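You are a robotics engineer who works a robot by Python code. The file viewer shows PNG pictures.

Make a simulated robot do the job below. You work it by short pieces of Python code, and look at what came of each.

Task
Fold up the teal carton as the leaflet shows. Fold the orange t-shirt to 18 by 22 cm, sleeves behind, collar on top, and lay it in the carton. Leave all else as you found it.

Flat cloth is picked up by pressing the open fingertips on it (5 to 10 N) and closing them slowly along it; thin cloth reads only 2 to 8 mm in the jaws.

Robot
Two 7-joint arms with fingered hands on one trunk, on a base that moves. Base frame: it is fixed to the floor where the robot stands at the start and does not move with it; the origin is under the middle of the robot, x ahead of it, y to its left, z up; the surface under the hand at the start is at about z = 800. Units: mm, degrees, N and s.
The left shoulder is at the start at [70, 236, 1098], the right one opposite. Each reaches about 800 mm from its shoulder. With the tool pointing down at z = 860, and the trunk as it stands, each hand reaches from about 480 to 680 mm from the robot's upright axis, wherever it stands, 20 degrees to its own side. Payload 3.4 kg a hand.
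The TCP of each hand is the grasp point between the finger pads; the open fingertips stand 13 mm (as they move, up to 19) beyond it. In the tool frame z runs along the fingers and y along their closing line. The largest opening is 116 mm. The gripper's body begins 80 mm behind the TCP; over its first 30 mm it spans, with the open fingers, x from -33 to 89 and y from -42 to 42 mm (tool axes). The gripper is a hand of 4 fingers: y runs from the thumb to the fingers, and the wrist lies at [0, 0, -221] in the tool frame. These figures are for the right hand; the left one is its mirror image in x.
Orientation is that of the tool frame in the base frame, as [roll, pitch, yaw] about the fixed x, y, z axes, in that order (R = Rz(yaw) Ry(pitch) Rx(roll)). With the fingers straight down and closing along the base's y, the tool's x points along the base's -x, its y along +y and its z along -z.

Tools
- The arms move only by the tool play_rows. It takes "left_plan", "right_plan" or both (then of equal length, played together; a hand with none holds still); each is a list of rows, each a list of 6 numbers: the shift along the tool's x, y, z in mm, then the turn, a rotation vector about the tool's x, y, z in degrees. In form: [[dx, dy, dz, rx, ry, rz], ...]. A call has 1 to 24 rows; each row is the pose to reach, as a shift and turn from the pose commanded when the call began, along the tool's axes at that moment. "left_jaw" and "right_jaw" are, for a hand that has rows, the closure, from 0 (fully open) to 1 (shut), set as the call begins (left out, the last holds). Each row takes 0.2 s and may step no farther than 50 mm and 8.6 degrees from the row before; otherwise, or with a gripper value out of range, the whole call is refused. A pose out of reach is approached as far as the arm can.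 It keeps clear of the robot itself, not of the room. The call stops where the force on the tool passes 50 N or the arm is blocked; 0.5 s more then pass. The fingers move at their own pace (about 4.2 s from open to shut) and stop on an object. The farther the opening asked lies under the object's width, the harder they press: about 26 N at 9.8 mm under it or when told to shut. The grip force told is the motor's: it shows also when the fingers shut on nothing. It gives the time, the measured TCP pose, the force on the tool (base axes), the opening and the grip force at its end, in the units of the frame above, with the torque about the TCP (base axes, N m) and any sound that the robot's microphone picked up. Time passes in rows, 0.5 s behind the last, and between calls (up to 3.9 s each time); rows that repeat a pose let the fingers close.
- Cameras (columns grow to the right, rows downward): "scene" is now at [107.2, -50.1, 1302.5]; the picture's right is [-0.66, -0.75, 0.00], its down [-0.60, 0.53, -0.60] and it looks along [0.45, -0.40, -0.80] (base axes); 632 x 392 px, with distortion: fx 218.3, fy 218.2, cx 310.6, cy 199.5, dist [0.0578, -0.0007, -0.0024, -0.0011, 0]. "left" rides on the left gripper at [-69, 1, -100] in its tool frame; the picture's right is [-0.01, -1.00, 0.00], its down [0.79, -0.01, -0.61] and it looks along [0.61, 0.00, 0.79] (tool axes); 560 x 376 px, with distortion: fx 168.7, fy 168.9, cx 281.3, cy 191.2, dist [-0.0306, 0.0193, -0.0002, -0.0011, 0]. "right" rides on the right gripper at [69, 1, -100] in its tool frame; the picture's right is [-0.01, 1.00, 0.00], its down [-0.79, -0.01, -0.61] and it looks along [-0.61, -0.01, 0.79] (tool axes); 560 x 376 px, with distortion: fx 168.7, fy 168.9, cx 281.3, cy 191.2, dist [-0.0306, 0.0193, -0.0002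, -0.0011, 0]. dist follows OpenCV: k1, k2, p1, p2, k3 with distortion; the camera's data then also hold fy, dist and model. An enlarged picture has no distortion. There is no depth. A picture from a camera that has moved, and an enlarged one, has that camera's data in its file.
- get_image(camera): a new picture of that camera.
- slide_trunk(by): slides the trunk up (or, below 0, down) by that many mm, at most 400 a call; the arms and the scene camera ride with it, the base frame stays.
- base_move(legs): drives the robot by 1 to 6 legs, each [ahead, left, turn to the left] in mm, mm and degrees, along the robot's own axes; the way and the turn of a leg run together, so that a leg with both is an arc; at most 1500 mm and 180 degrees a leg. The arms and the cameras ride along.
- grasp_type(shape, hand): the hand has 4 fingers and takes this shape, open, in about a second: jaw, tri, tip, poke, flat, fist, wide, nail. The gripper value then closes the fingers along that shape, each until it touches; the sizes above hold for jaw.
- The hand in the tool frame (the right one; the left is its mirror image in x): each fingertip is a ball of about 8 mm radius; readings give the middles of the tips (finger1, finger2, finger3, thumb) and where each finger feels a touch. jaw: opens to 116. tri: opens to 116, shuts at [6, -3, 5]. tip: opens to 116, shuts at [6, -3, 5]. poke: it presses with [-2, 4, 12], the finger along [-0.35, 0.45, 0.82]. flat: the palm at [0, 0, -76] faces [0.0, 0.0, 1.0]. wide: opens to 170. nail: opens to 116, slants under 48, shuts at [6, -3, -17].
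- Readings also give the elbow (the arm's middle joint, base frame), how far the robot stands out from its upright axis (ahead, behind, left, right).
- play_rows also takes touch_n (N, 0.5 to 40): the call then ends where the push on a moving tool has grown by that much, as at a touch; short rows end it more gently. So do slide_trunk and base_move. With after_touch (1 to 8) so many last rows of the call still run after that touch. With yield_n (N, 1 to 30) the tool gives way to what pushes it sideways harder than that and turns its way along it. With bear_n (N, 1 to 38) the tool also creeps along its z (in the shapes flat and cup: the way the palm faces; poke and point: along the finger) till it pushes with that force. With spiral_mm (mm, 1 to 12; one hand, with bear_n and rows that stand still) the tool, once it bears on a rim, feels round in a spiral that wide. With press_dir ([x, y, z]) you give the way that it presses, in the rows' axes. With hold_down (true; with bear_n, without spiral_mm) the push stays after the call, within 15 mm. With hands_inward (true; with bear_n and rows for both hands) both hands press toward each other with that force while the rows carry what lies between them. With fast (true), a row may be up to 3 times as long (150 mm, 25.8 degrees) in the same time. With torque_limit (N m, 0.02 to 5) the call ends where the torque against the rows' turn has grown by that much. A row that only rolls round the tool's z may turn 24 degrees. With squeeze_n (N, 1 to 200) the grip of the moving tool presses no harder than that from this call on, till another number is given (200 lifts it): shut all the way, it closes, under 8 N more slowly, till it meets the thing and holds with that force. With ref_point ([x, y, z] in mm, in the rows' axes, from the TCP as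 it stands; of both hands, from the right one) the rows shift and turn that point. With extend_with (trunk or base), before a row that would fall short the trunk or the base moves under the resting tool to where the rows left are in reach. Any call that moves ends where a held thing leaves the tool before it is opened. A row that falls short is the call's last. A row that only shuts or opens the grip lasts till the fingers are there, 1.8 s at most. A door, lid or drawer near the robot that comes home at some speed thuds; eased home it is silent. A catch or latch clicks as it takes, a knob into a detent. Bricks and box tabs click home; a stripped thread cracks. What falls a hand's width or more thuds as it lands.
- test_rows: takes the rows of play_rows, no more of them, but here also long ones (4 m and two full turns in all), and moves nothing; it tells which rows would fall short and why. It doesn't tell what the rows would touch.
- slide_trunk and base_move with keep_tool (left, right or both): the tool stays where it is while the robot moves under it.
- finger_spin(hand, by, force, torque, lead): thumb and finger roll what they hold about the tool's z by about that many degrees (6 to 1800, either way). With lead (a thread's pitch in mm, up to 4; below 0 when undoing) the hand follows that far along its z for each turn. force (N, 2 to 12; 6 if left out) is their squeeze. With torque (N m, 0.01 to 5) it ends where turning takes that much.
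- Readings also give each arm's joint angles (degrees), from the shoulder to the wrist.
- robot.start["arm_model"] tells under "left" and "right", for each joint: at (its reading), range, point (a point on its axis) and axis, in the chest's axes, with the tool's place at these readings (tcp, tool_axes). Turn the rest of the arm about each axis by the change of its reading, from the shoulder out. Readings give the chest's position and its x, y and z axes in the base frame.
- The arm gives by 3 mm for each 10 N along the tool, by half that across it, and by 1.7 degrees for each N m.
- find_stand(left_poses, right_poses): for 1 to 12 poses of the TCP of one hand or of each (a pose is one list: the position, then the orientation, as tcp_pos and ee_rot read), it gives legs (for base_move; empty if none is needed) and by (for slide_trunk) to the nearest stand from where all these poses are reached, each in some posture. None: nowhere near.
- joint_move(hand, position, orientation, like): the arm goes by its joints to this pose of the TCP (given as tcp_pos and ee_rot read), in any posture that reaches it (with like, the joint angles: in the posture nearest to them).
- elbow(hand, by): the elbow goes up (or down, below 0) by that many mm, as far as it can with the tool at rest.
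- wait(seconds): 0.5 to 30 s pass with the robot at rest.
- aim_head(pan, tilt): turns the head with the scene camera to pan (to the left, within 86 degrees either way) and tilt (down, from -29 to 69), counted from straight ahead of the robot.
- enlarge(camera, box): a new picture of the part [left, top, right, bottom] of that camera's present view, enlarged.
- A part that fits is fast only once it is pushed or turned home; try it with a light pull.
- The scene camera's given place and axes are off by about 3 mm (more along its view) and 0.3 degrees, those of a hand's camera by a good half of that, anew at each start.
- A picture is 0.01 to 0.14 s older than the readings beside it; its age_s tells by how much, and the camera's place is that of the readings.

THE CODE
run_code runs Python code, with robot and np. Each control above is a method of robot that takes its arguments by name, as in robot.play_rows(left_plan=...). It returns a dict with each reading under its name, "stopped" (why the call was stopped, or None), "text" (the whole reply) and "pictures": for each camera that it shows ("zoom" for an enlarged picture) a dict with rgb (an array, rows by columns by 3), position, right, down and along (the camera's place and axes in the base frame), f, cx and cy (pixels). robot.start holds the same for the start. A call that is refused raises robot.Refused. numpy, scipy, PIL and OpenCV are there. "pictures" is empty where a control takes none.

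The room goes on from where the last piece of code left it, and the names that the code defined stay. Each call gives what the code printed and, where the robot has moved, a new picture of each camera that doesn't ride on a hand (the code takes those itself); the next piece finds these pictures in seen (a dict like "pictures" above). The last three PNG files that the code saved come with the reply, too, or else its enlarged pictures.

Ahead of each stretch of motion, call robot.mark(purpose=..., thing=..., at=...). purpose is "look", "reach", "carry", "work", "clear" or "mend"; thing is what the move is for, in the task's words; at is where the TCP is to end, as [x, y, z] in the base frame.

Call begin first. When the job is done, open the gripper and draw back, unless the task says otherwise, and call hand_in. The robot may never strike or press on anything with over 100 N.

Request:
begin()

```text
The code runs in /workdir/runs/start0.
clock: 0.0
left_tcp_pos: [405.1, -72.8, 1015.1]
left_ee_rot: [-180.0, 0.0, 180.0]
left_contact_force: [0.0, 0.0, 0.0]
left_ft_torque: [0.0, 0.0, 0.0]
left_grip_width: 115.9
left_gripper_force: 0.1
left_shape: jaw
left_fingertips: [[-19.0, 65.4, 4.8], [18.7, 65.7, 4.7], [19.1, -66.5, 4.9], [-19.3, -66.0, 5.0]]
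left_joint angles: [109.7, 2.6, -86.9, 81.5, -71.0, 96.6, -9.5]
left_elbow: [328.0, 220.0, 1192.0]
right_tcp_pos: [329.9, -364.3, 925.1]
right_ee_rot: [-180.0, -0.1, -179.9]
right_contact_force: [0.0, 0.0, 0.0]
right_ft_torque: [0.0, 0.0, 0.0]
right_grip_width: 115.9
right_gripper_force: 0.0
right_shape: jaw
right_fingertips: [[18.5, 66.0, 5.7], [-19.5, 65.8, 5.5], [-18.5, -65.5, 4.9], [19.5, -65.6, 4.6]]
right_joint angles: [22.9, 112.6, -21.4, 131.0, 107.9, -78.9, -59.5]
right_elbow: [57.0, -493.0, 1197.0]
trunk travel left (down, up): [-605.0, 335.0]
robot x, y, heading: [-3.2, -1.2, -0.1]
stands out: [500.0, 260.0, 290.0, 570.0]
chest position: [1.1, -0.9, 1098.7]
chest axes: [[1.0, 0.0, -0.001], [0.0, 1.0, 0.0008], [0.001, -0.0008, 1.0]]
head pan, tilt: [-41.3, 52.8]
at 0 s; pictures: scene
```

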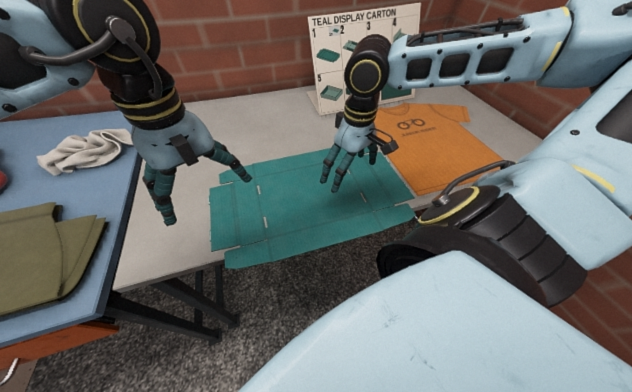

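```python
from PIL import Image
import pprint
print(robot.start.keys())
def save(p,name,scale=1):
    im=Image.fromarray(p['rgb'])
    if scale!=1: im=im.resize((int(im.width*scale),int(im.height*scale)),Image.LANCZOS)
    im.save(name)
P={}
for c in ['scene','left','right']:
    r=robot.get_image(camera=c)
    P[c]=r['pictures'][c]
    print({k:v for k,v in P[c].items() if k!='rgb'})
save(P['left'],'l.png',2);save(P['right'],'r.png',2)
r=robot.enlarge(camera='scene',box=[295,0,435,120])
save(r['pictures']['zoom'],'z.png')
pprint.pprint(robot.start['arm_model'])
```

```text
dict_keys(['stopped', 'text', 'clock', 'left_tcp_pos', 'left_ee_rot', 'left_contact_force', 'left_ft_torque', 'left_grip_width', 'left_gripper_force', 'left_shape', 'left_fingertips', 'left_joint angles', 'left_elbow', 'right_tcp_pos', 'right_ee_rot', 'right_contact_force', 'right_ft_torque', 'right_grip_width', 'right_gripper_force', 'right_shape', 'right_fingertips', 'right_joint angles', 'right_elbow', 'trunk travel left (down, up)', 'robot x, y, heading', 'stands out', 'chest position', 'chest axes', 'head pan, tilt', 'pictures', 'arm_model'])
{'position': array([ 107.2,  -50.1, 1302.5]), 'right': array([-6.596e-01, -7.516e-01,  1.000e-04]), 'down': array([-0.5993,  0.5259, -0.6035]), 'along': array([ 0.4536, -0.3981, -0.7973]), 'f': 218.3, 'cx': 310.6, 'cy': 199.5, 'fy': 218.2, 'dist': array([ 0.0578, -0.0007, -0.0024, -0.0011,  0.    ]), 'model': 'radial', 'age_s': 0.021}
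{'position': array([ 474.1,  -72. , 1115.8]), 'right': array([ 0.01  , -1.    , -0.0011]), 'down': array([-0.7951, -0.0086,  0.6065]), 'along': array([-0.6064, -0.0052, -0.7951]), 'f': 168.7, 'cx': 281.3, 'cy': 191.2, 'fy': 168.9, 'dist': array([-0.0306,  0.0193, -0.0002, -0.0011,  0.    ]), 'model': 'radial', 'age_s': 0.016}
{'position': array([ 262.4, -362.9, 1026.5]), 'right': array([0.0061, 1.    , 0.001 ]), 'down': array([ 0.7956, -0.0054,  0.6059]), 'along': array([ 0.6059, -0.0029, -0.7956]), 'f': 168.7, 'cx': 281.3, 'cy': 191.2, 'fy': 168.9, 'dist': array([-0.0306,  0.0193, -0.0002, -0.0011,  0.    ]), 'model': 'radial', 'age_s': 0.025}
{'left': {'at': [109.74, 2.62, -86.93, 81.54, -71.02, 96.57, -9.46],
          'axis': [[0.0, -1.0, 0.0008],
                   [-0.3387, 0.0008, 0.9409],
                   [-0.9399, -0.046, -0.3383],
                   [0.3405, -0.0543, -0.9387],
                   [-0.1627, 0.9799, -0.1157],
                   [0.9865, 0.164, 0.0018],
                   [-0.0019, 0.001, 1.0]],
          'point': [[68.9, 170.1, -0.6],
                    [68.9, 237.0, -0.7],
                    [146.0, 240.8, 27.1],
                    [326.7, 221.0, 93.7],
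                    [369.0, 131.3, 114.3],
                    [402.6, -70.9, 138.2],
                    [402.7, -71.0, 83.2]],
          'range': [[-66.0, 170.0],
                    [-23.0, 147.0],
                    [-147.0, 147.0],
                    [2.0, 144.0],
                    [-164.0, 164.0],
                    [-115.0, 115.0],
                    [-172.0, 172.0]],
          'slides': [False, False, False, False, False, False, False],
          'tcp': [403.0, -71.1, -83.3],
          'tool_axes': [[-1.0, 0.0003, -0.0019],
                        [0.0003, 1.0, -0.001],
                        [0.0019, -0.001, -1.0]]},
 'right': {'at': [22.88, 112.64, -21.38, 131.01, 107.91, -78.88, -59.48],
           'axis': [[0.0, -1.0, 0.0008],
                    [-0.9209, -0.0003, -0.3897],
                    [-0.15, -0.9227, 0.3552],
                    [0.0007, 0.3592, 0.9333],
                    [0.8445, 0.4997, -0.193],
                    [0.5094, -0.8605, 0.0013],
                    [0.0006, -0.0011, -1.0]],
           'point': [[68.9, -168.3, -0.3],
                     [68.9, -235.2, -0.3],
                     [56.6, -310.9, 28.9],
                     [56.2, -491.6, 98.4],
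                     [153.6, -465.6, 88.3],
                     [327.8, -362.5, 48.5],
                     [327.9, -362.6, -6.5]],
           'range': [[-66.0, 170.0],
                     [-23.0, 147.0],
                     [-147.0, 147.0],
                     [2.0, 144.0],
                     [-164.0, 164.0],
                     [-115.0, 115.0],
                     [-172.0, 172.0]],
           'slides': [False, False, False, False, False, False, False],
           'tcp': [328.0, -362.8, -172.9],
           'tool_axes': [[-1.0, -0.0018, -0.0006],
                         [-0.0018, 1.0, -0.0011],
                         [0.0006, -0.0011, -1.0]]}}
at 0 s; pictures: l.png, r.png, z.png
```

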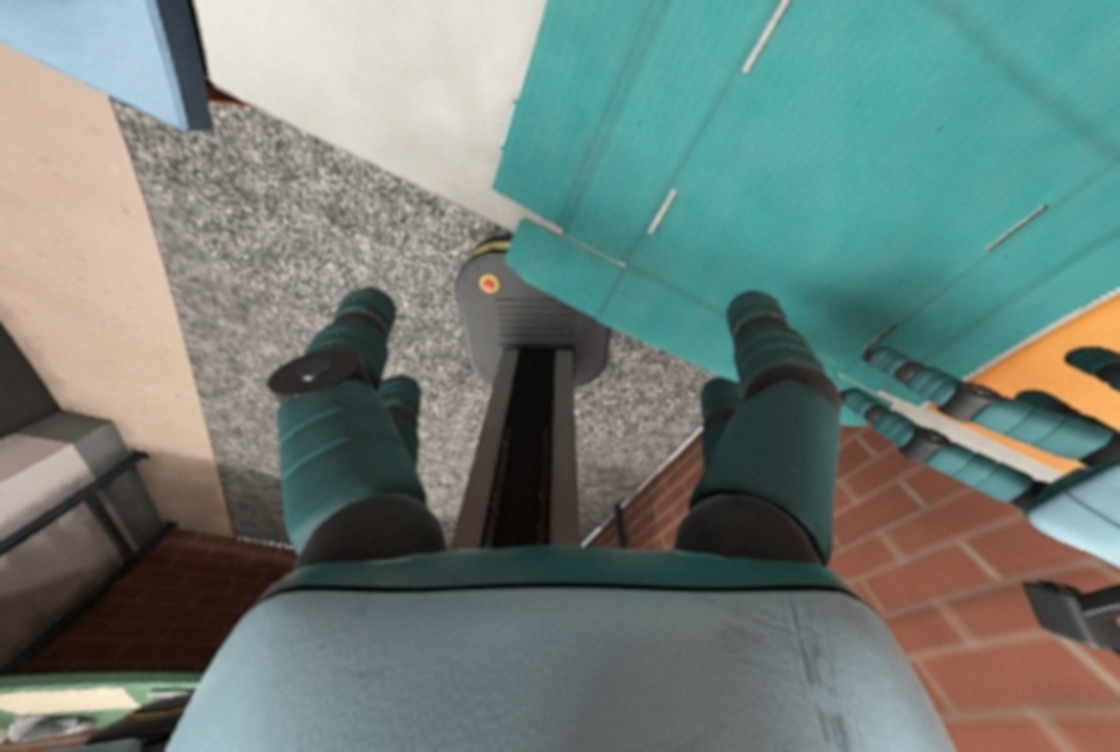

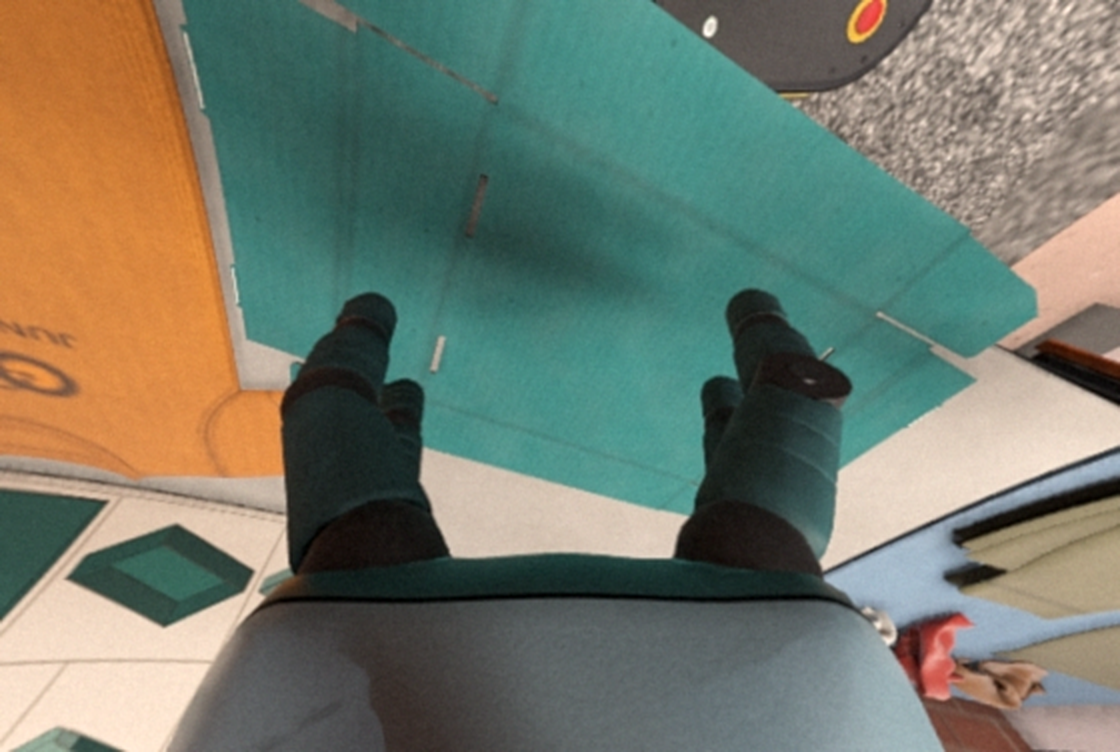

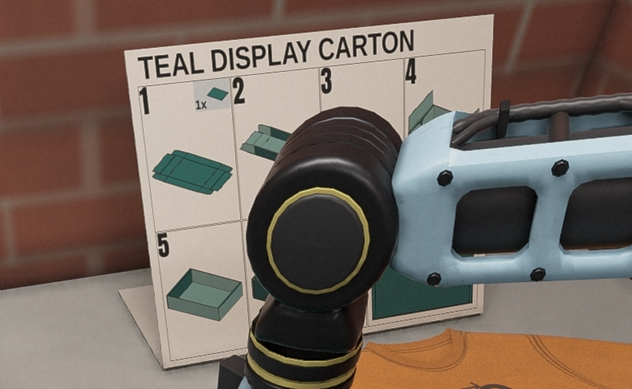

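```python
import cv2
from scipy.spatial.transform import Rotation as Rot
np.set_printoptions(precision=1,suppress=True,linewidth=160)
def camK(p):
    K=np.array([[p['f'],0,p['cx']],[0,p.get('fy',p['f']),p['cy']],[0,0,1.]])
    d=np.array(p['dist'],float) if p.get('dist') is not None else np.zeros(5)
    R=np.array([p['right'],p['down'],p['along']],float)
    return K,d,R,np.array(p['position'],float)
def proj(p,X):
    K,d,R,C=camK(p); X=np.asarray(X,float); sh=X.shape[:-1]
    Y=(X.reshape(-1,3)-C)@R.T
    z=Y[:,2]; x=Y[:,0]/z; y=Y[:,1]/z; r2=x*x+y*y
    k=1+d[0]*r2+d[1]*r2**2+d[4]*r2**3
    xd=x*k+2*d[2]*x*y+d[3]*(r2+2*x*x); yd=y*k+d[2]*(r2+2*y*y)+2*d[3]*x*y
    uv=np.stack([K[0,0]*xd+K[0,2],K[1,1]*yd+K[1,2]],-1)
    uv[(z<=1)|(r2>9)]=-1e4
    return uv.reshape(sh+(2,))
def ray(p,uv):
    K,d,R,C=camK(p)
    n=cv2.undistortPointsIter(np.array(uv,float).reshape(-1,1,2),K,d,None,None,(cv2.TERM_CRITERIA_COUNT|cv2.TERM_CRITERIA_EPS,100,1e-9)).reshape(-1,2)
    v=np.c_[n,np.ones(len(n))]@R
    return C,v/np.linalg.norm(v,axis=1,keepdims=True)
def onz(p,uv,z=800):
    C,v=ray(p,uv); return C+v*((z-C[2])/v[:,2])[:,None]
def tri(*obs):
    A=np.zeros((3,3));b=np.zeros(3);L=[]
    for p,uv in obs:
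        C,v=ray(p,uv);v=v[0];M=np.eye(3)-np.outer(v,v);A+=M;b+=M@C;L.append((M,C))
    X=np.linalg.solve(A,b); return X,[round(float(np.linalg.norm(M@(X-C))),1) for M,C in L]
def ortho(p,x0,x1,y0,y1,z=800,s=1.0,grid=50):
    # x up, y left
    xs=np.arange(x1,x0,-1/s); ys=np.arange(y1,y0,-1/s)
    X=np.stack(list(np.meshgrid(xs,ys,indexing='ij'))+[np.full((len(xs),len(ys)),z)],-1)
    uv=proj(p,X).astype(np.float32)
    im=cv2.remap(p['rgb'],uv[...,0],uv[...,1],cv2.INTER_CUBIC)
    if grid:
        ov=im.copy()
        for x in range(int(np.ceil(x0/grid))*grid,int(x1),grid):
            r=int((x1-x)*s); cv2.line(ov,(0,r),(im.shape[1],r),(255,255,0),1); cv2.putText(im,str(x),(2,r-2),0,0.4,(255,255,255),1)
        for y in range(int(np.ceil(y0/grid))*grid,int(y1),grid):
            c=int((y1-y)*s); cv2.line(ov,(c,0),(c,im.shape[0]),(255,255,0),1); cv2.putText(im,str(y),(c+2,12),0,0.4,(255,255,255),1)
        im=cv2.addWeighted(im,0.75,ov,0.25,0)
    return im
Image.fromarray(ortho(P['scene'],-200,1000,-1200,300,800,0.8,100)).save('o.png')
r=robot.enlarge(camera='right',box=[0,230,160,376]); save(r['pictures']['zoom'],'z.png')
r=robot.enlarge(camera='scene',box=[195,110,435,280]); save(r['pictures']['zoom'],'z2.png',1.5); Z0=r['pictures']['zoom']
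print({k:v for k,v in Z0.items() if k!='rgb'},Z0['rgb'].shape)
```

```text
{'position': array([ 107.2,  -50.1, 1302.5]), 'right': array([-0.7, -0.8,  0. ]), 'down': array([-0.6,  0.5, -0.6]), 'along': array([ 0.5, -0.4, -0.8]), 'f': 504.2, 'cx': 305.8, 'cy': 204.2, 'age_s': 0.021} (389, 632, 3)
at 0 s; pictures: o.png, z.png, z2.png
```

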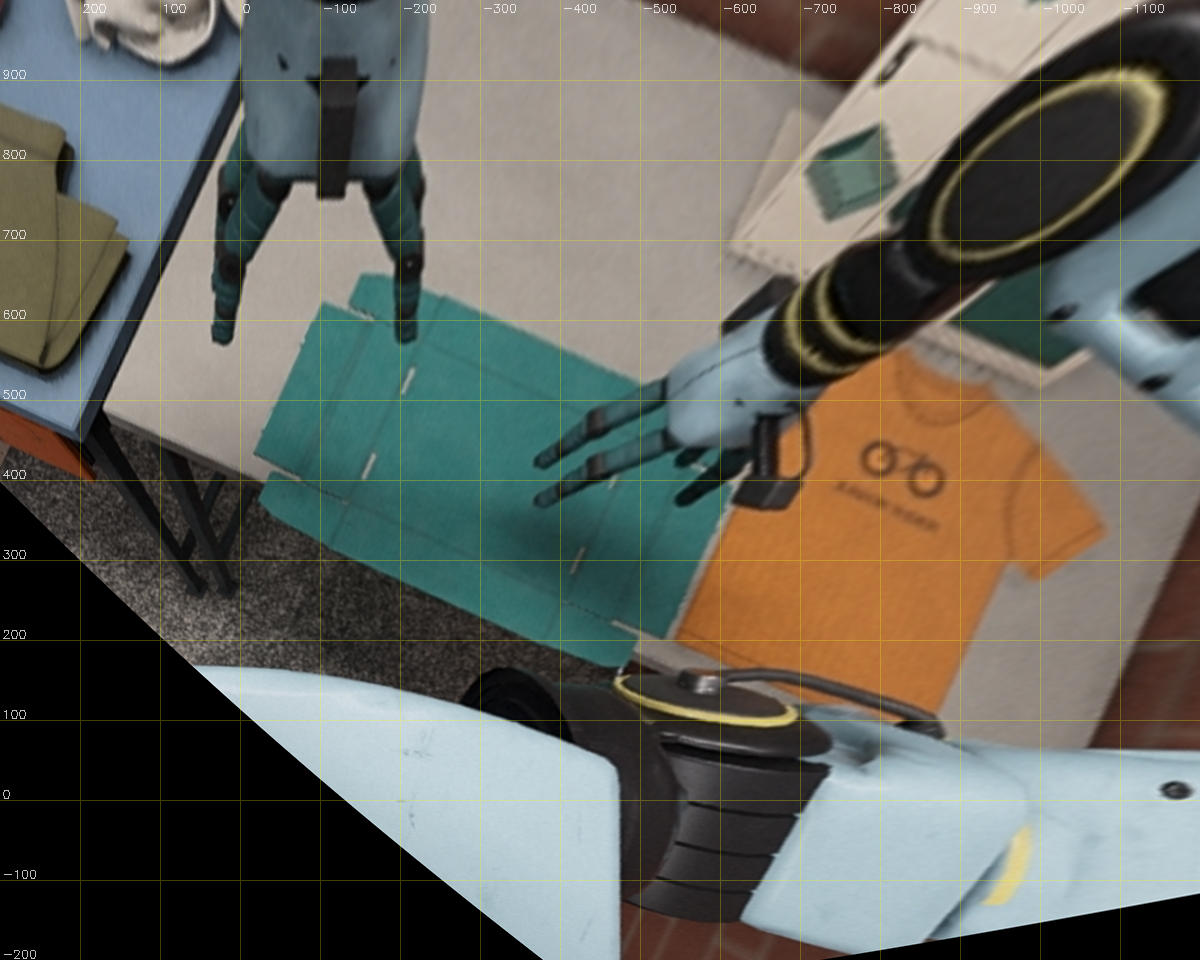

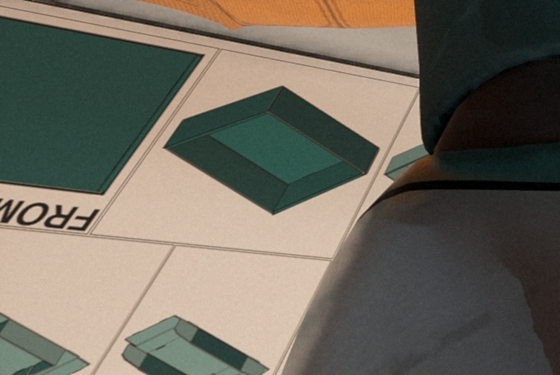

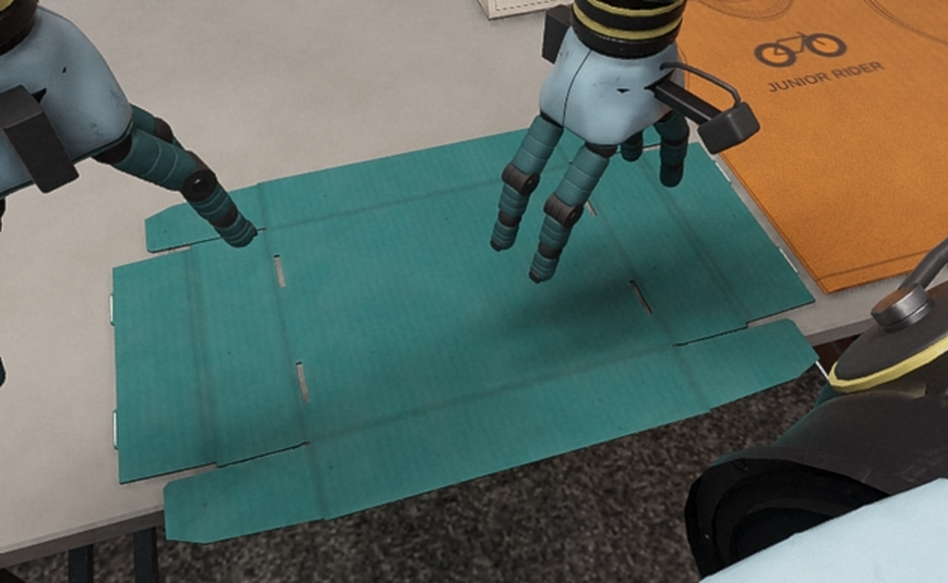

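```python
def zoom(cam,box,name=None,scale=1):
    r=robot.enlarge(camera=cam,box=[int(b) for b in box]); p=r['pictures']['zoom']
    if name: save(p,name,scale)
    return p
Za=zoom('scene',[200,160,320,275],'za.png',2)
Zb=zoom('scene',[320,135,430,245],'zb.png',2)
Zc=zoom('right',[80,0,300,200],'zc.png',2)
for z in (Za,Zb,Zc): print({k:v for k,v in z.items() if k!='rgb'},z['rgb'].shape)
```

```text
{'position': array([ 107.2,  -50.1, 1302.5]), 'right': array([-0.7, -0.8,  0. ]), 'down': array([-0.6,  0.5, -0.6]), 'along': array([ 0.5, -0.4, -0.8]), 'f': 741.6, 'cx': 484.8, 'cy': 133.8, 'age_s': 0.021} (389, 632, 3)
{'position': array([ 107.2,  -50.1, 1302.5]), 'right': array([-0.7, -0.8,  0. ]), 'down': array([-0.6,  0.5, -0.6]), 'along': array([ 0.5, -0.4, -0.8]), 'f': 776.1, 'cx': 90.3, 'cy': 227.7, 'age_s': 0.021} (389, 632, 3)
{'position': array([ 262.4, -362.9, 1026.5]), 'right': array([0., 1., 0.]), 'down': array([ 0.8, -0. ,  0.6]), 'along': array([ 0.6, -0. , -0.8]), 'f': 315.1, 'cx': 450.2, 'cy': 358.8, 'age_s': 0.025} (375, 560, 3)
at 0 s; pictures: za.png, zb.png, zc.png
```

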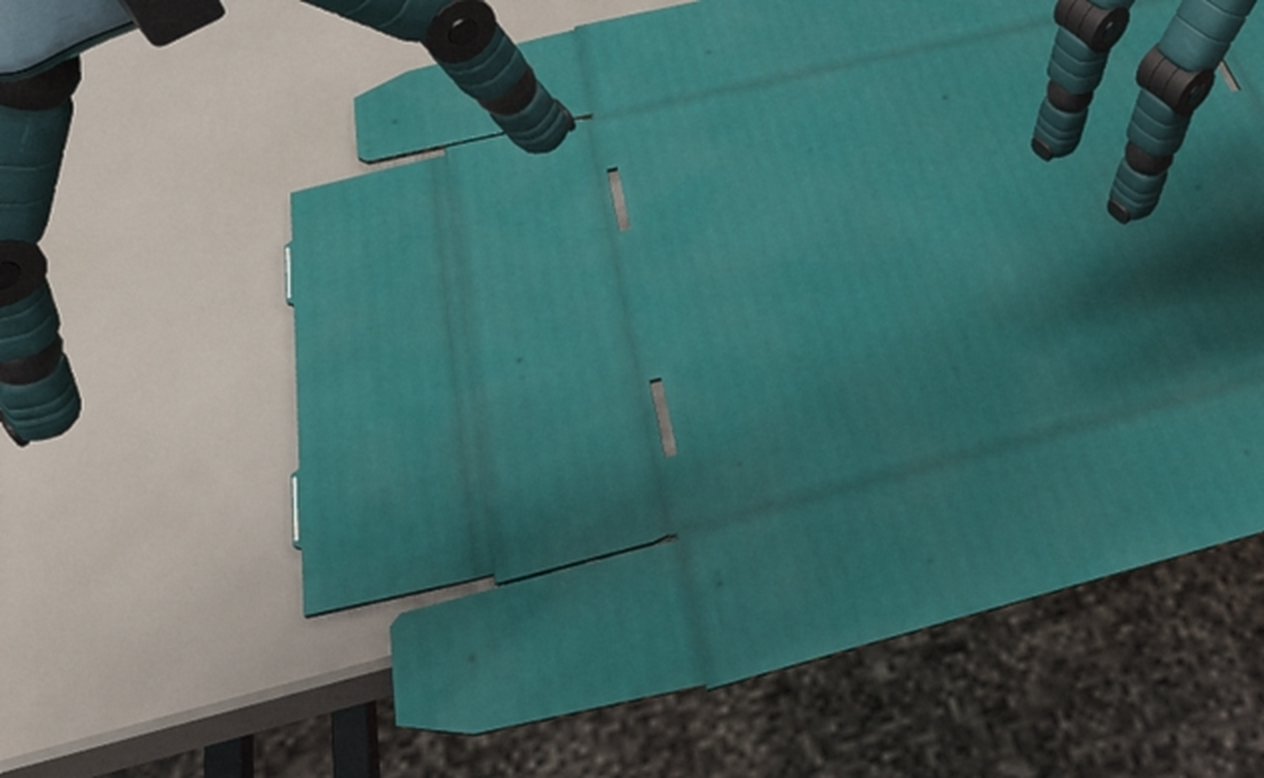

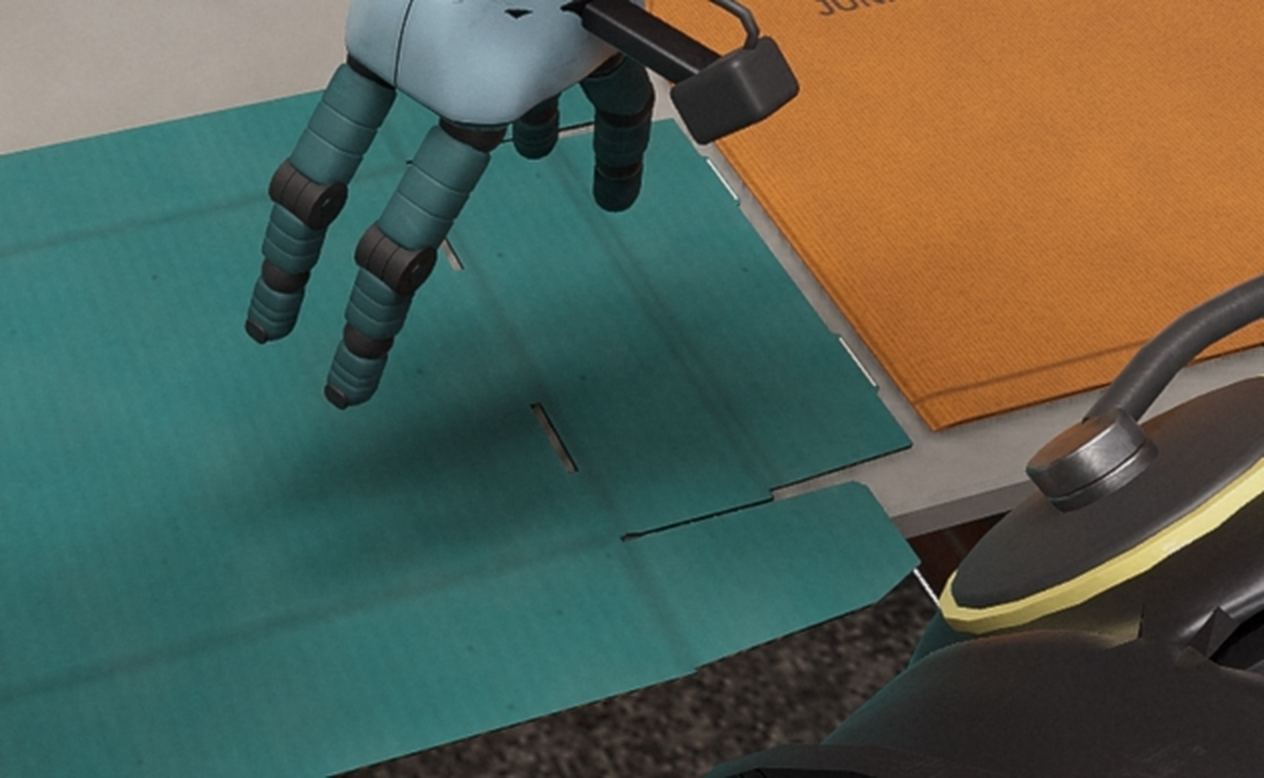

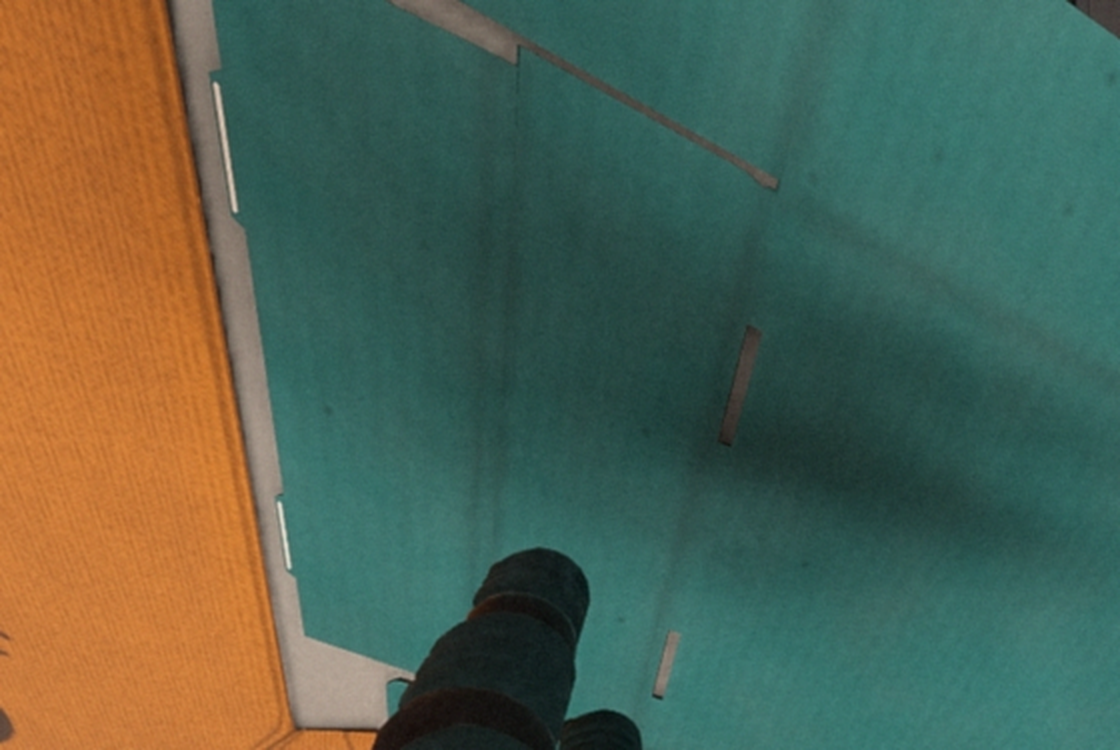

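```python
h=lambda u,v,s=2:((u+0.5)/s-0.5,(v+0.5)/s-0.5)
print(tri((Zb,h(555,437)),(Zc,h(740,385))))
print(tri((Zb,h(624,538)),(Zc,h(777,185))))
print(tri((Zb,h(773,495)),(Zc,h(517,55))))
print(tri((Za,h(663,417)),(P['left'],h(663,211))))
print(tri((Za,h(618,199)),(P['left'],h(768,35))))
print(tri((Za,h(304,616)),(P['left'],h(494,188))))
print(tri((Za,h(675,538)),(P['left'],h(626,266)),(P['right'],h(878,314))))
for z in (800,802):
  A=onz(Za,[h(675,538),h(591,116),h(304,616),h(291,193),h(709,688),h(576,27)],z);B=onz(Zb,[h(624,538),h(408,162),h(911,445),h(672,119),h(696,672)],z)
  print(A,B)
  d=B[0]-A[0];print(np.linalg.norm(d),np.degrees(np.arctan2(d[1],d[0])))
  d=A[1]-A[0];print(np.linalg.norm(d),np.degrees(np.arctan2(d[1],d[0])))
  d=B[1]-B[0];print(np.linalg.norm(d),np.degrees(np.arctan2(d[1],d[0])))
```

```text
(array([ 296. , -412.4,  812.9]), [1.7, 1.7])
(array([ 248.7, -396.8,  808.5]), [2.7, 2.7])
(array([ 223.7, -459.6,  803.6]), [3.0, 3.0])
(array([ 418.2, -159.8,  798.5]), [1.7, 1.7])
(array([ 523.8, -208.4,  799.6]), [1.3, 1.3])
(array([433.8, -15.9, 799.4]), [0.6, 0.6])
(array([ 371. , -132.7,  801.6]), [2.1, 1.6, 0.9])
[[ 370.8 -134.8  800. ]
 [ 574.3 -227.7  800. ]
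 [ 433.3  -16.5  800. ]
 [ 622.3 -102.9  800. ]
 [ 314.8 -110.8  800. ]
 [ 629.1 -254.1  800. ]] [[ 248.8 -404.5  800. ]
 [ 453.5 -497.1  800. ]
 [ 200.8 -528.7  800. ]
 [ 390.1 -615.7  800. ]
 [ 193.5 -377.5  800. ]]
295.96863154808074 -114.3290621708169
223.7669788889557 -24.5357367648699
224.6241865087564 -24.349831970235925
[[ 369.7 -134.4  802. ]
 [ 572.5 -227.   802. ]
 [ 432.   -16.6  802. ]
 [ 620.2 -102.7  802. ]
 [ 314.  -110.5  802. ]
 [ 627.1 -253.3  802. ]] [[ 248.3 -403.1  802. ]
 [ 452.1 -495.3  802. ]
 [ 200.4 -526.7  802. ]
 [ 388.9 -613.4  802. ]
 [ 193.2 -376.2  802. ]]
294.7906469449043 -114.32906217081688
222.87636404760664 -24.535736764869906
223.73015989578613 -24.349831970235908
at 0 s; pictures: none, as the robot has not moved
```

```python
TH=-24.35
RT=Rot.from_euler('z',TH,degrees=True).as_matrix()
OT=np.array([410.6,-315.0,800.])
def T2B(p): return np.asarray(p,float)@RT.T+OT
def B2T(p): return (np.asarray(p,float)-OT)@RT
def orthoT(p,u0,u1,v0,v1,w=0,s=1.0,grid=50):
    xs=u1-np.arange(int((u1-u0)*s))/s; ys=v1-np.arange(int((v1-v0)*s))/s
    X=np.stack(list(np.meshgrid(xs,ys,indexing='ij'))+[np.full((len(xs),len(ys)),w)],-1)
    uv=proj(p,T2B(X)).astype(np.float32)
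    im=cv2.remap(p['rgb'],uv[...,0],uv[...,1],cv2.INTER_CUBIC)
    if grid:
        ov=im.copy()
        for x in range(int(np.ceil(u0/grid))*grid,int(u1),grid):
            r=int(round((u1-x)*s)); cv2.line(ov,(0,r),(im.shape[1],r),(255,255,0),1)
        for y in range(int(np.ceil(v0/grid))*grid,int(v1),grid):
            c=int(round((v1-y)*s)); cv2.line(ov,(c,0),(c,im.shape[0]),(255,255,0),1)
        im=cv2.addWeighted(im,0.8,ov,0.2,0)
        for x in range(int(np.ceil(u0/grid))*grid,int(u1),grid):
            cv2.putText(im,str(x),(2,int(round((u1-x)*s))-2),0,0.4,(255,255,255),1)
        for y in range(int(np.ceil(v0/grid))*grid,int(v1),grid):
            cv2.putText(im,str(y),(int(round((v1-y)*s))+2,12),0,0.4,(255,255,255),1)
    return im
Image.fromarray(orthoT(Z0,-220,220,-320,320,2,2,50)).save('o.png')
Image.fromarray(orthoT(P['scene'],-500,700,-1100,700,0,0.75,100)).save('o2.png')
pts=[(675,538),(591,116),(304,616),(291,193),(709,688),(576,27),(497,583),(494,574),(398,726),(391,625),(401,616),(474,734),(355,97),(358,157),(409,71),(650,379),(676,456),(607,169),(629,230),(292,476),(295,546),(285,245),(288,303),(473,577),(445,150)]
for q,x in zip(pts,B2T(onz(Za,[h(*q) for q in pts],802))): print(q,x)
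print()
pts=[(624,538),(408,162),(911,445),(672,119),(696,672),(773,490),(772,499),(920,563),(866,485),(872,605),(531,405),(578,470),(933,430),(905,537),(1010,512)]
for q,x in zip(pts,B2T(onz(Zb,[h(*q) for q in pts],802))): print(q,x)
print(B2T(onz(Za,[h(0,762),h(390,655),h(0,775),h(390,668)],800)))
print(B2T([-3,-1,0]))
```

```text
(675, 538) [-111.7  147.6    2. ]
(591, 116) [111.2 146.9   2. ]
(304, 616) [-103.6  280.6    2. ]
(291, 193) [103.4 279.8   2. ]
(709, 688) [-172.3  146.5    2. ]
(576, 27) [171.8 145.5   2. ]
(497, 583) [-110.8  212.9    2. ]
(494, 574) [-106.8  213.6    2. ]
(398, 726) [-154.6  251.1    2. ]
(391, 625) [-116.2  251.     2. ]
(401, 616) [-113.7  247.3    2. ]
(474, 734) [-165.   226.4    2. ]
(355, 97) [155.  249.9   2. ]
(358, 157) [116.5 250.5   2. ]
(409, 71) [164.9 224.7   2. ]
(650, 379) [-39.2 144.9   2. ]
(676, 456) [-77.2 141.1   2. ]
(607, 169) [ 76.9 144.7   2. ]
(629, 230) [ 39.4 140.8   2. ]
(292, 476) [-43.1 283.2   2. ]
(295, 546) [-74. 283.   2.]
(285, 245) [ 74.1 283.1   2. ]
(288, 303) [ 41.9 282.6   2. ]
(473, 577) [-105.8  221.1    2. ]
(445, 150) [109.4 212.8   2. ]

(624, 538) [-111.6 -147.2    2. ]
(408, 162) [ 112.1 -147.2    2. ]
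(911, 445) [-104.2 -279.6    2. ]
(672, 119) [ 103.3 -280.8    2. ]
(696, 672) [-172.9 -145.4    2. ]
(773, 490) [-108.  -214.4    2. ]
(772, 499) [-111.8 -211.7    2. ]
(920, 563) [-155.2 -250.7    2. ]
(866, 485) [-116.6 -251.1    2. ]
(872, 605) [-166.4 -222.7    2. ]
(531, 405) [ -40.1 -140.6    2. ]
(578, 470) [ -76.4 -144.5    2. ]
(933, 430) [-100.1 -292.6    2. ]
(905, 537) [-143. -252.    2.]
(1010, 512) [-144.6 -298.2    2. ]
[[-127.1  381.7    0. ]
 [-126.6  252.6    0. ]
 [-131.8  381.3    0. ]
 [-131.5  252.9    0. ]]
[-506.3  115.5 -800. ]
at 0 s; pictures: o.png, o2.png
```

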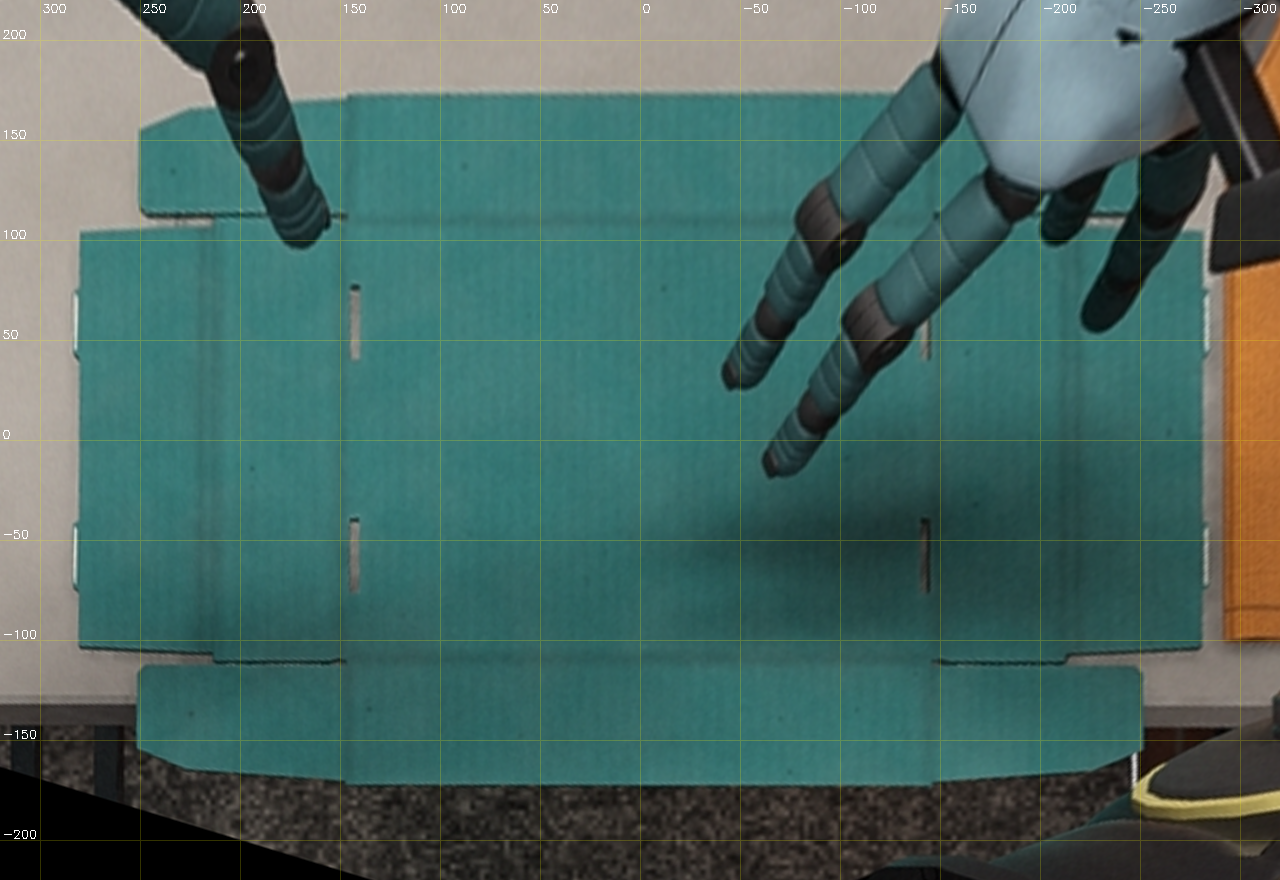

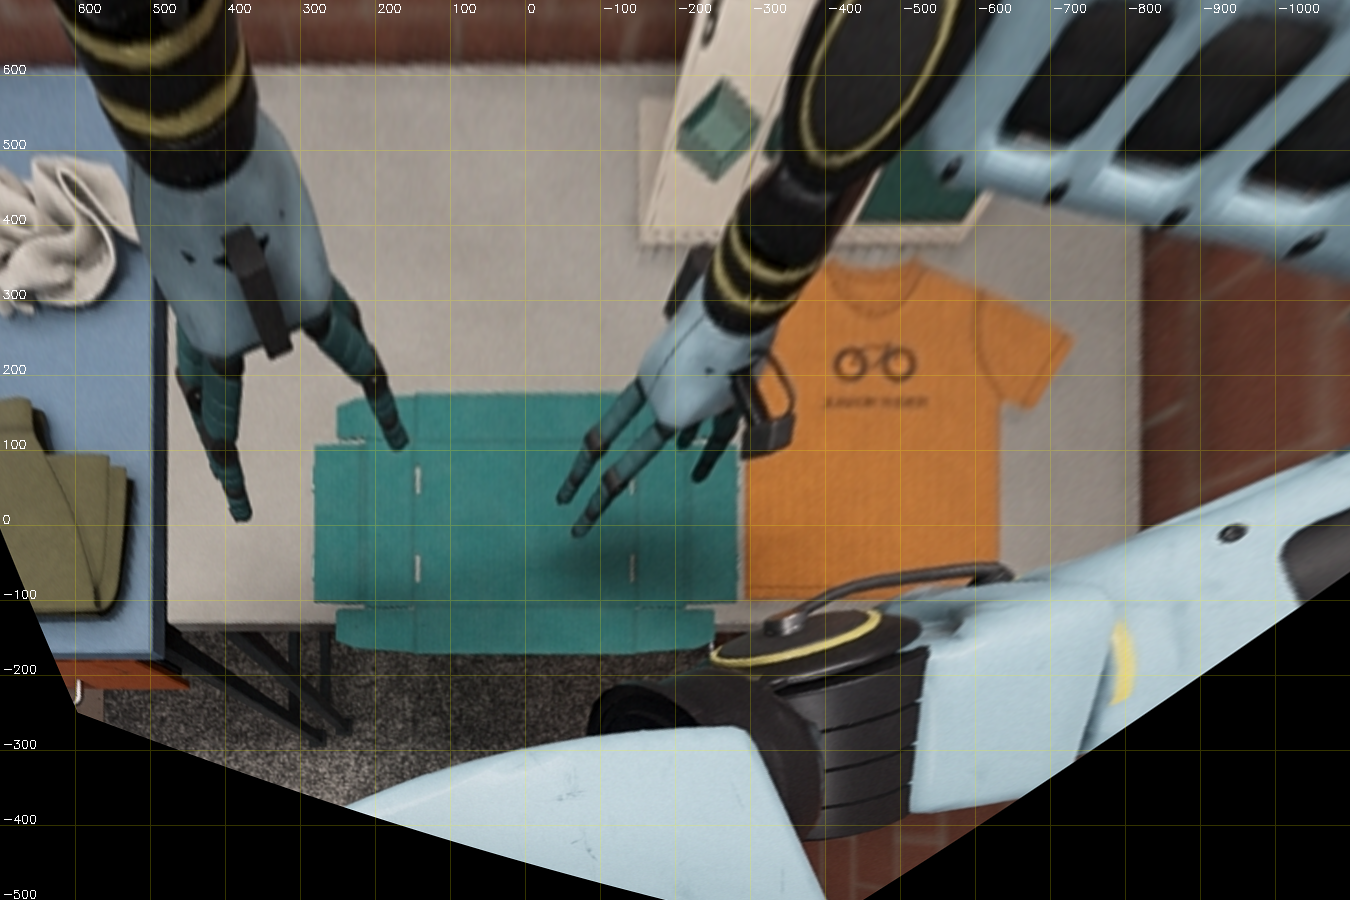

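```python
z=zoom('scene',[135,120,265,235],'za.png',2)
z=zoom('left',[410,160,510,235],'zb.png',2)
z=zoom('scene',[310,140,380,200],'zc.png',2)
```

```text
at 0 s; pictures: za.png, zb.png, zc.png
```

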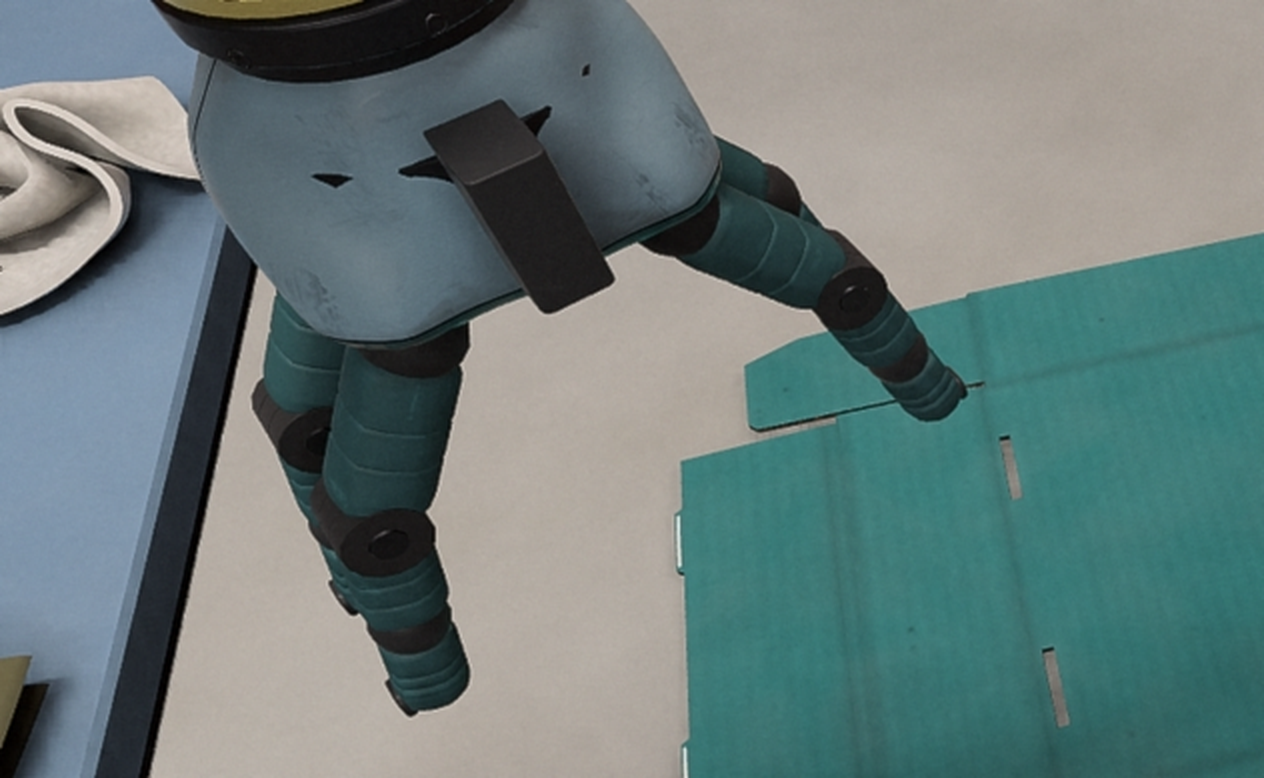

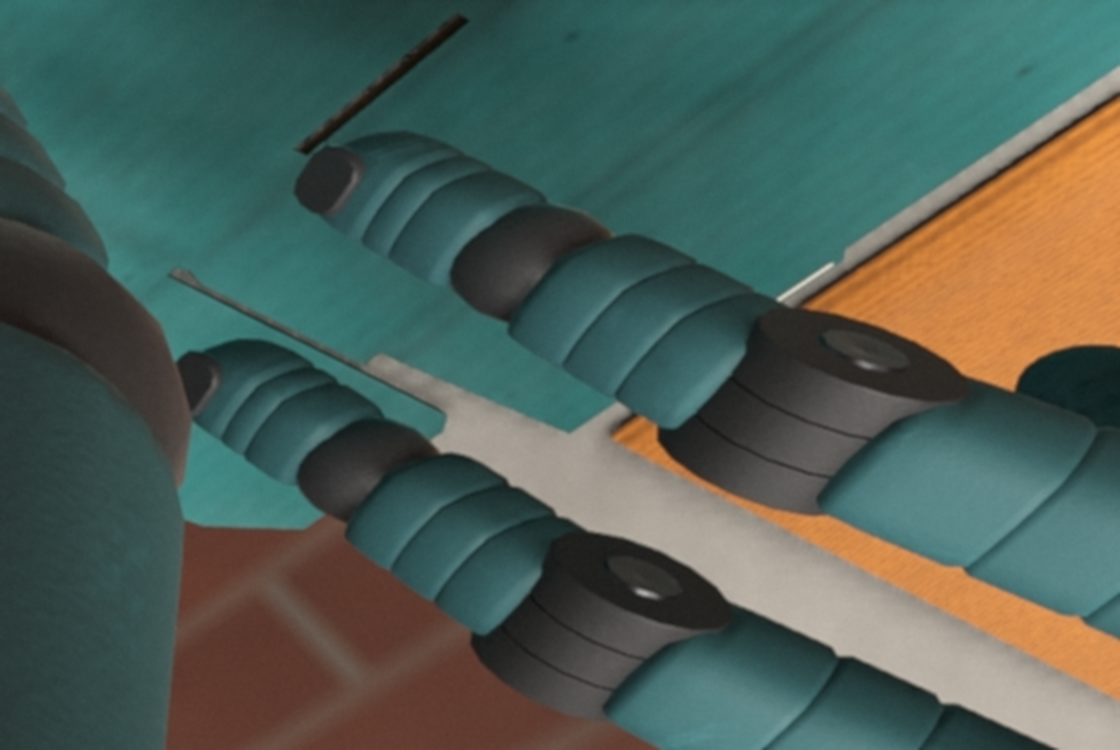

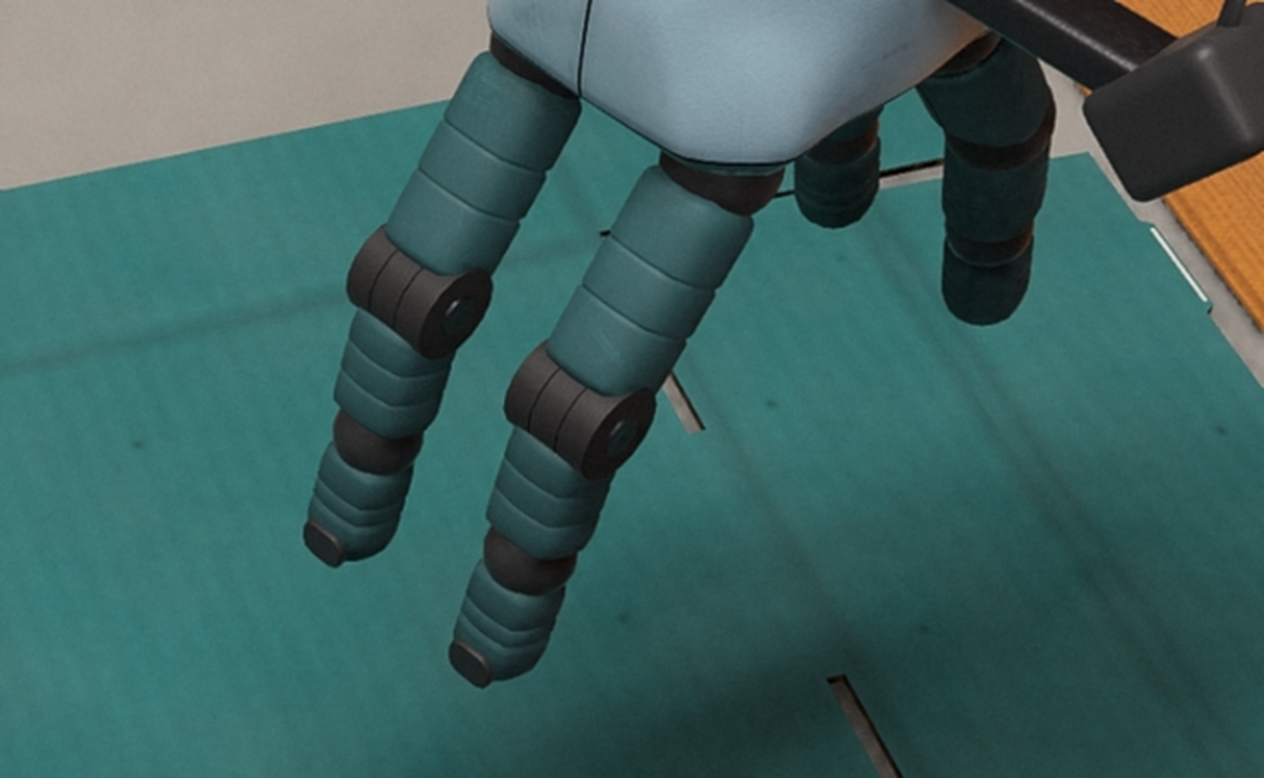

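```python
Zd=zoom('scene',[205,225,270,270],'za.png',2)
Ze=zoom('scene',[400,0,632,200],'zb.png',2)
Zf=zoom('left',[230,90,350,170],'zc.png',2)
print({k:v for k,v in Zd.items() if k!='rgb'})
```

```text
{'position': array([ 107.2,  -50.1, 1302.5]), 'right': array([-0.7, -0.8,  0. ]), 'down': array([-0.6,  0.5, -0.6]), 'along': array([ 0.5, -0.4, -0.8]), 'f': 1897.0, 'cx': 942.9, 'cy': -220.0, 'age_s': 0.021}
at 0 s; pictures: za.png, zb.png, zc.png
```

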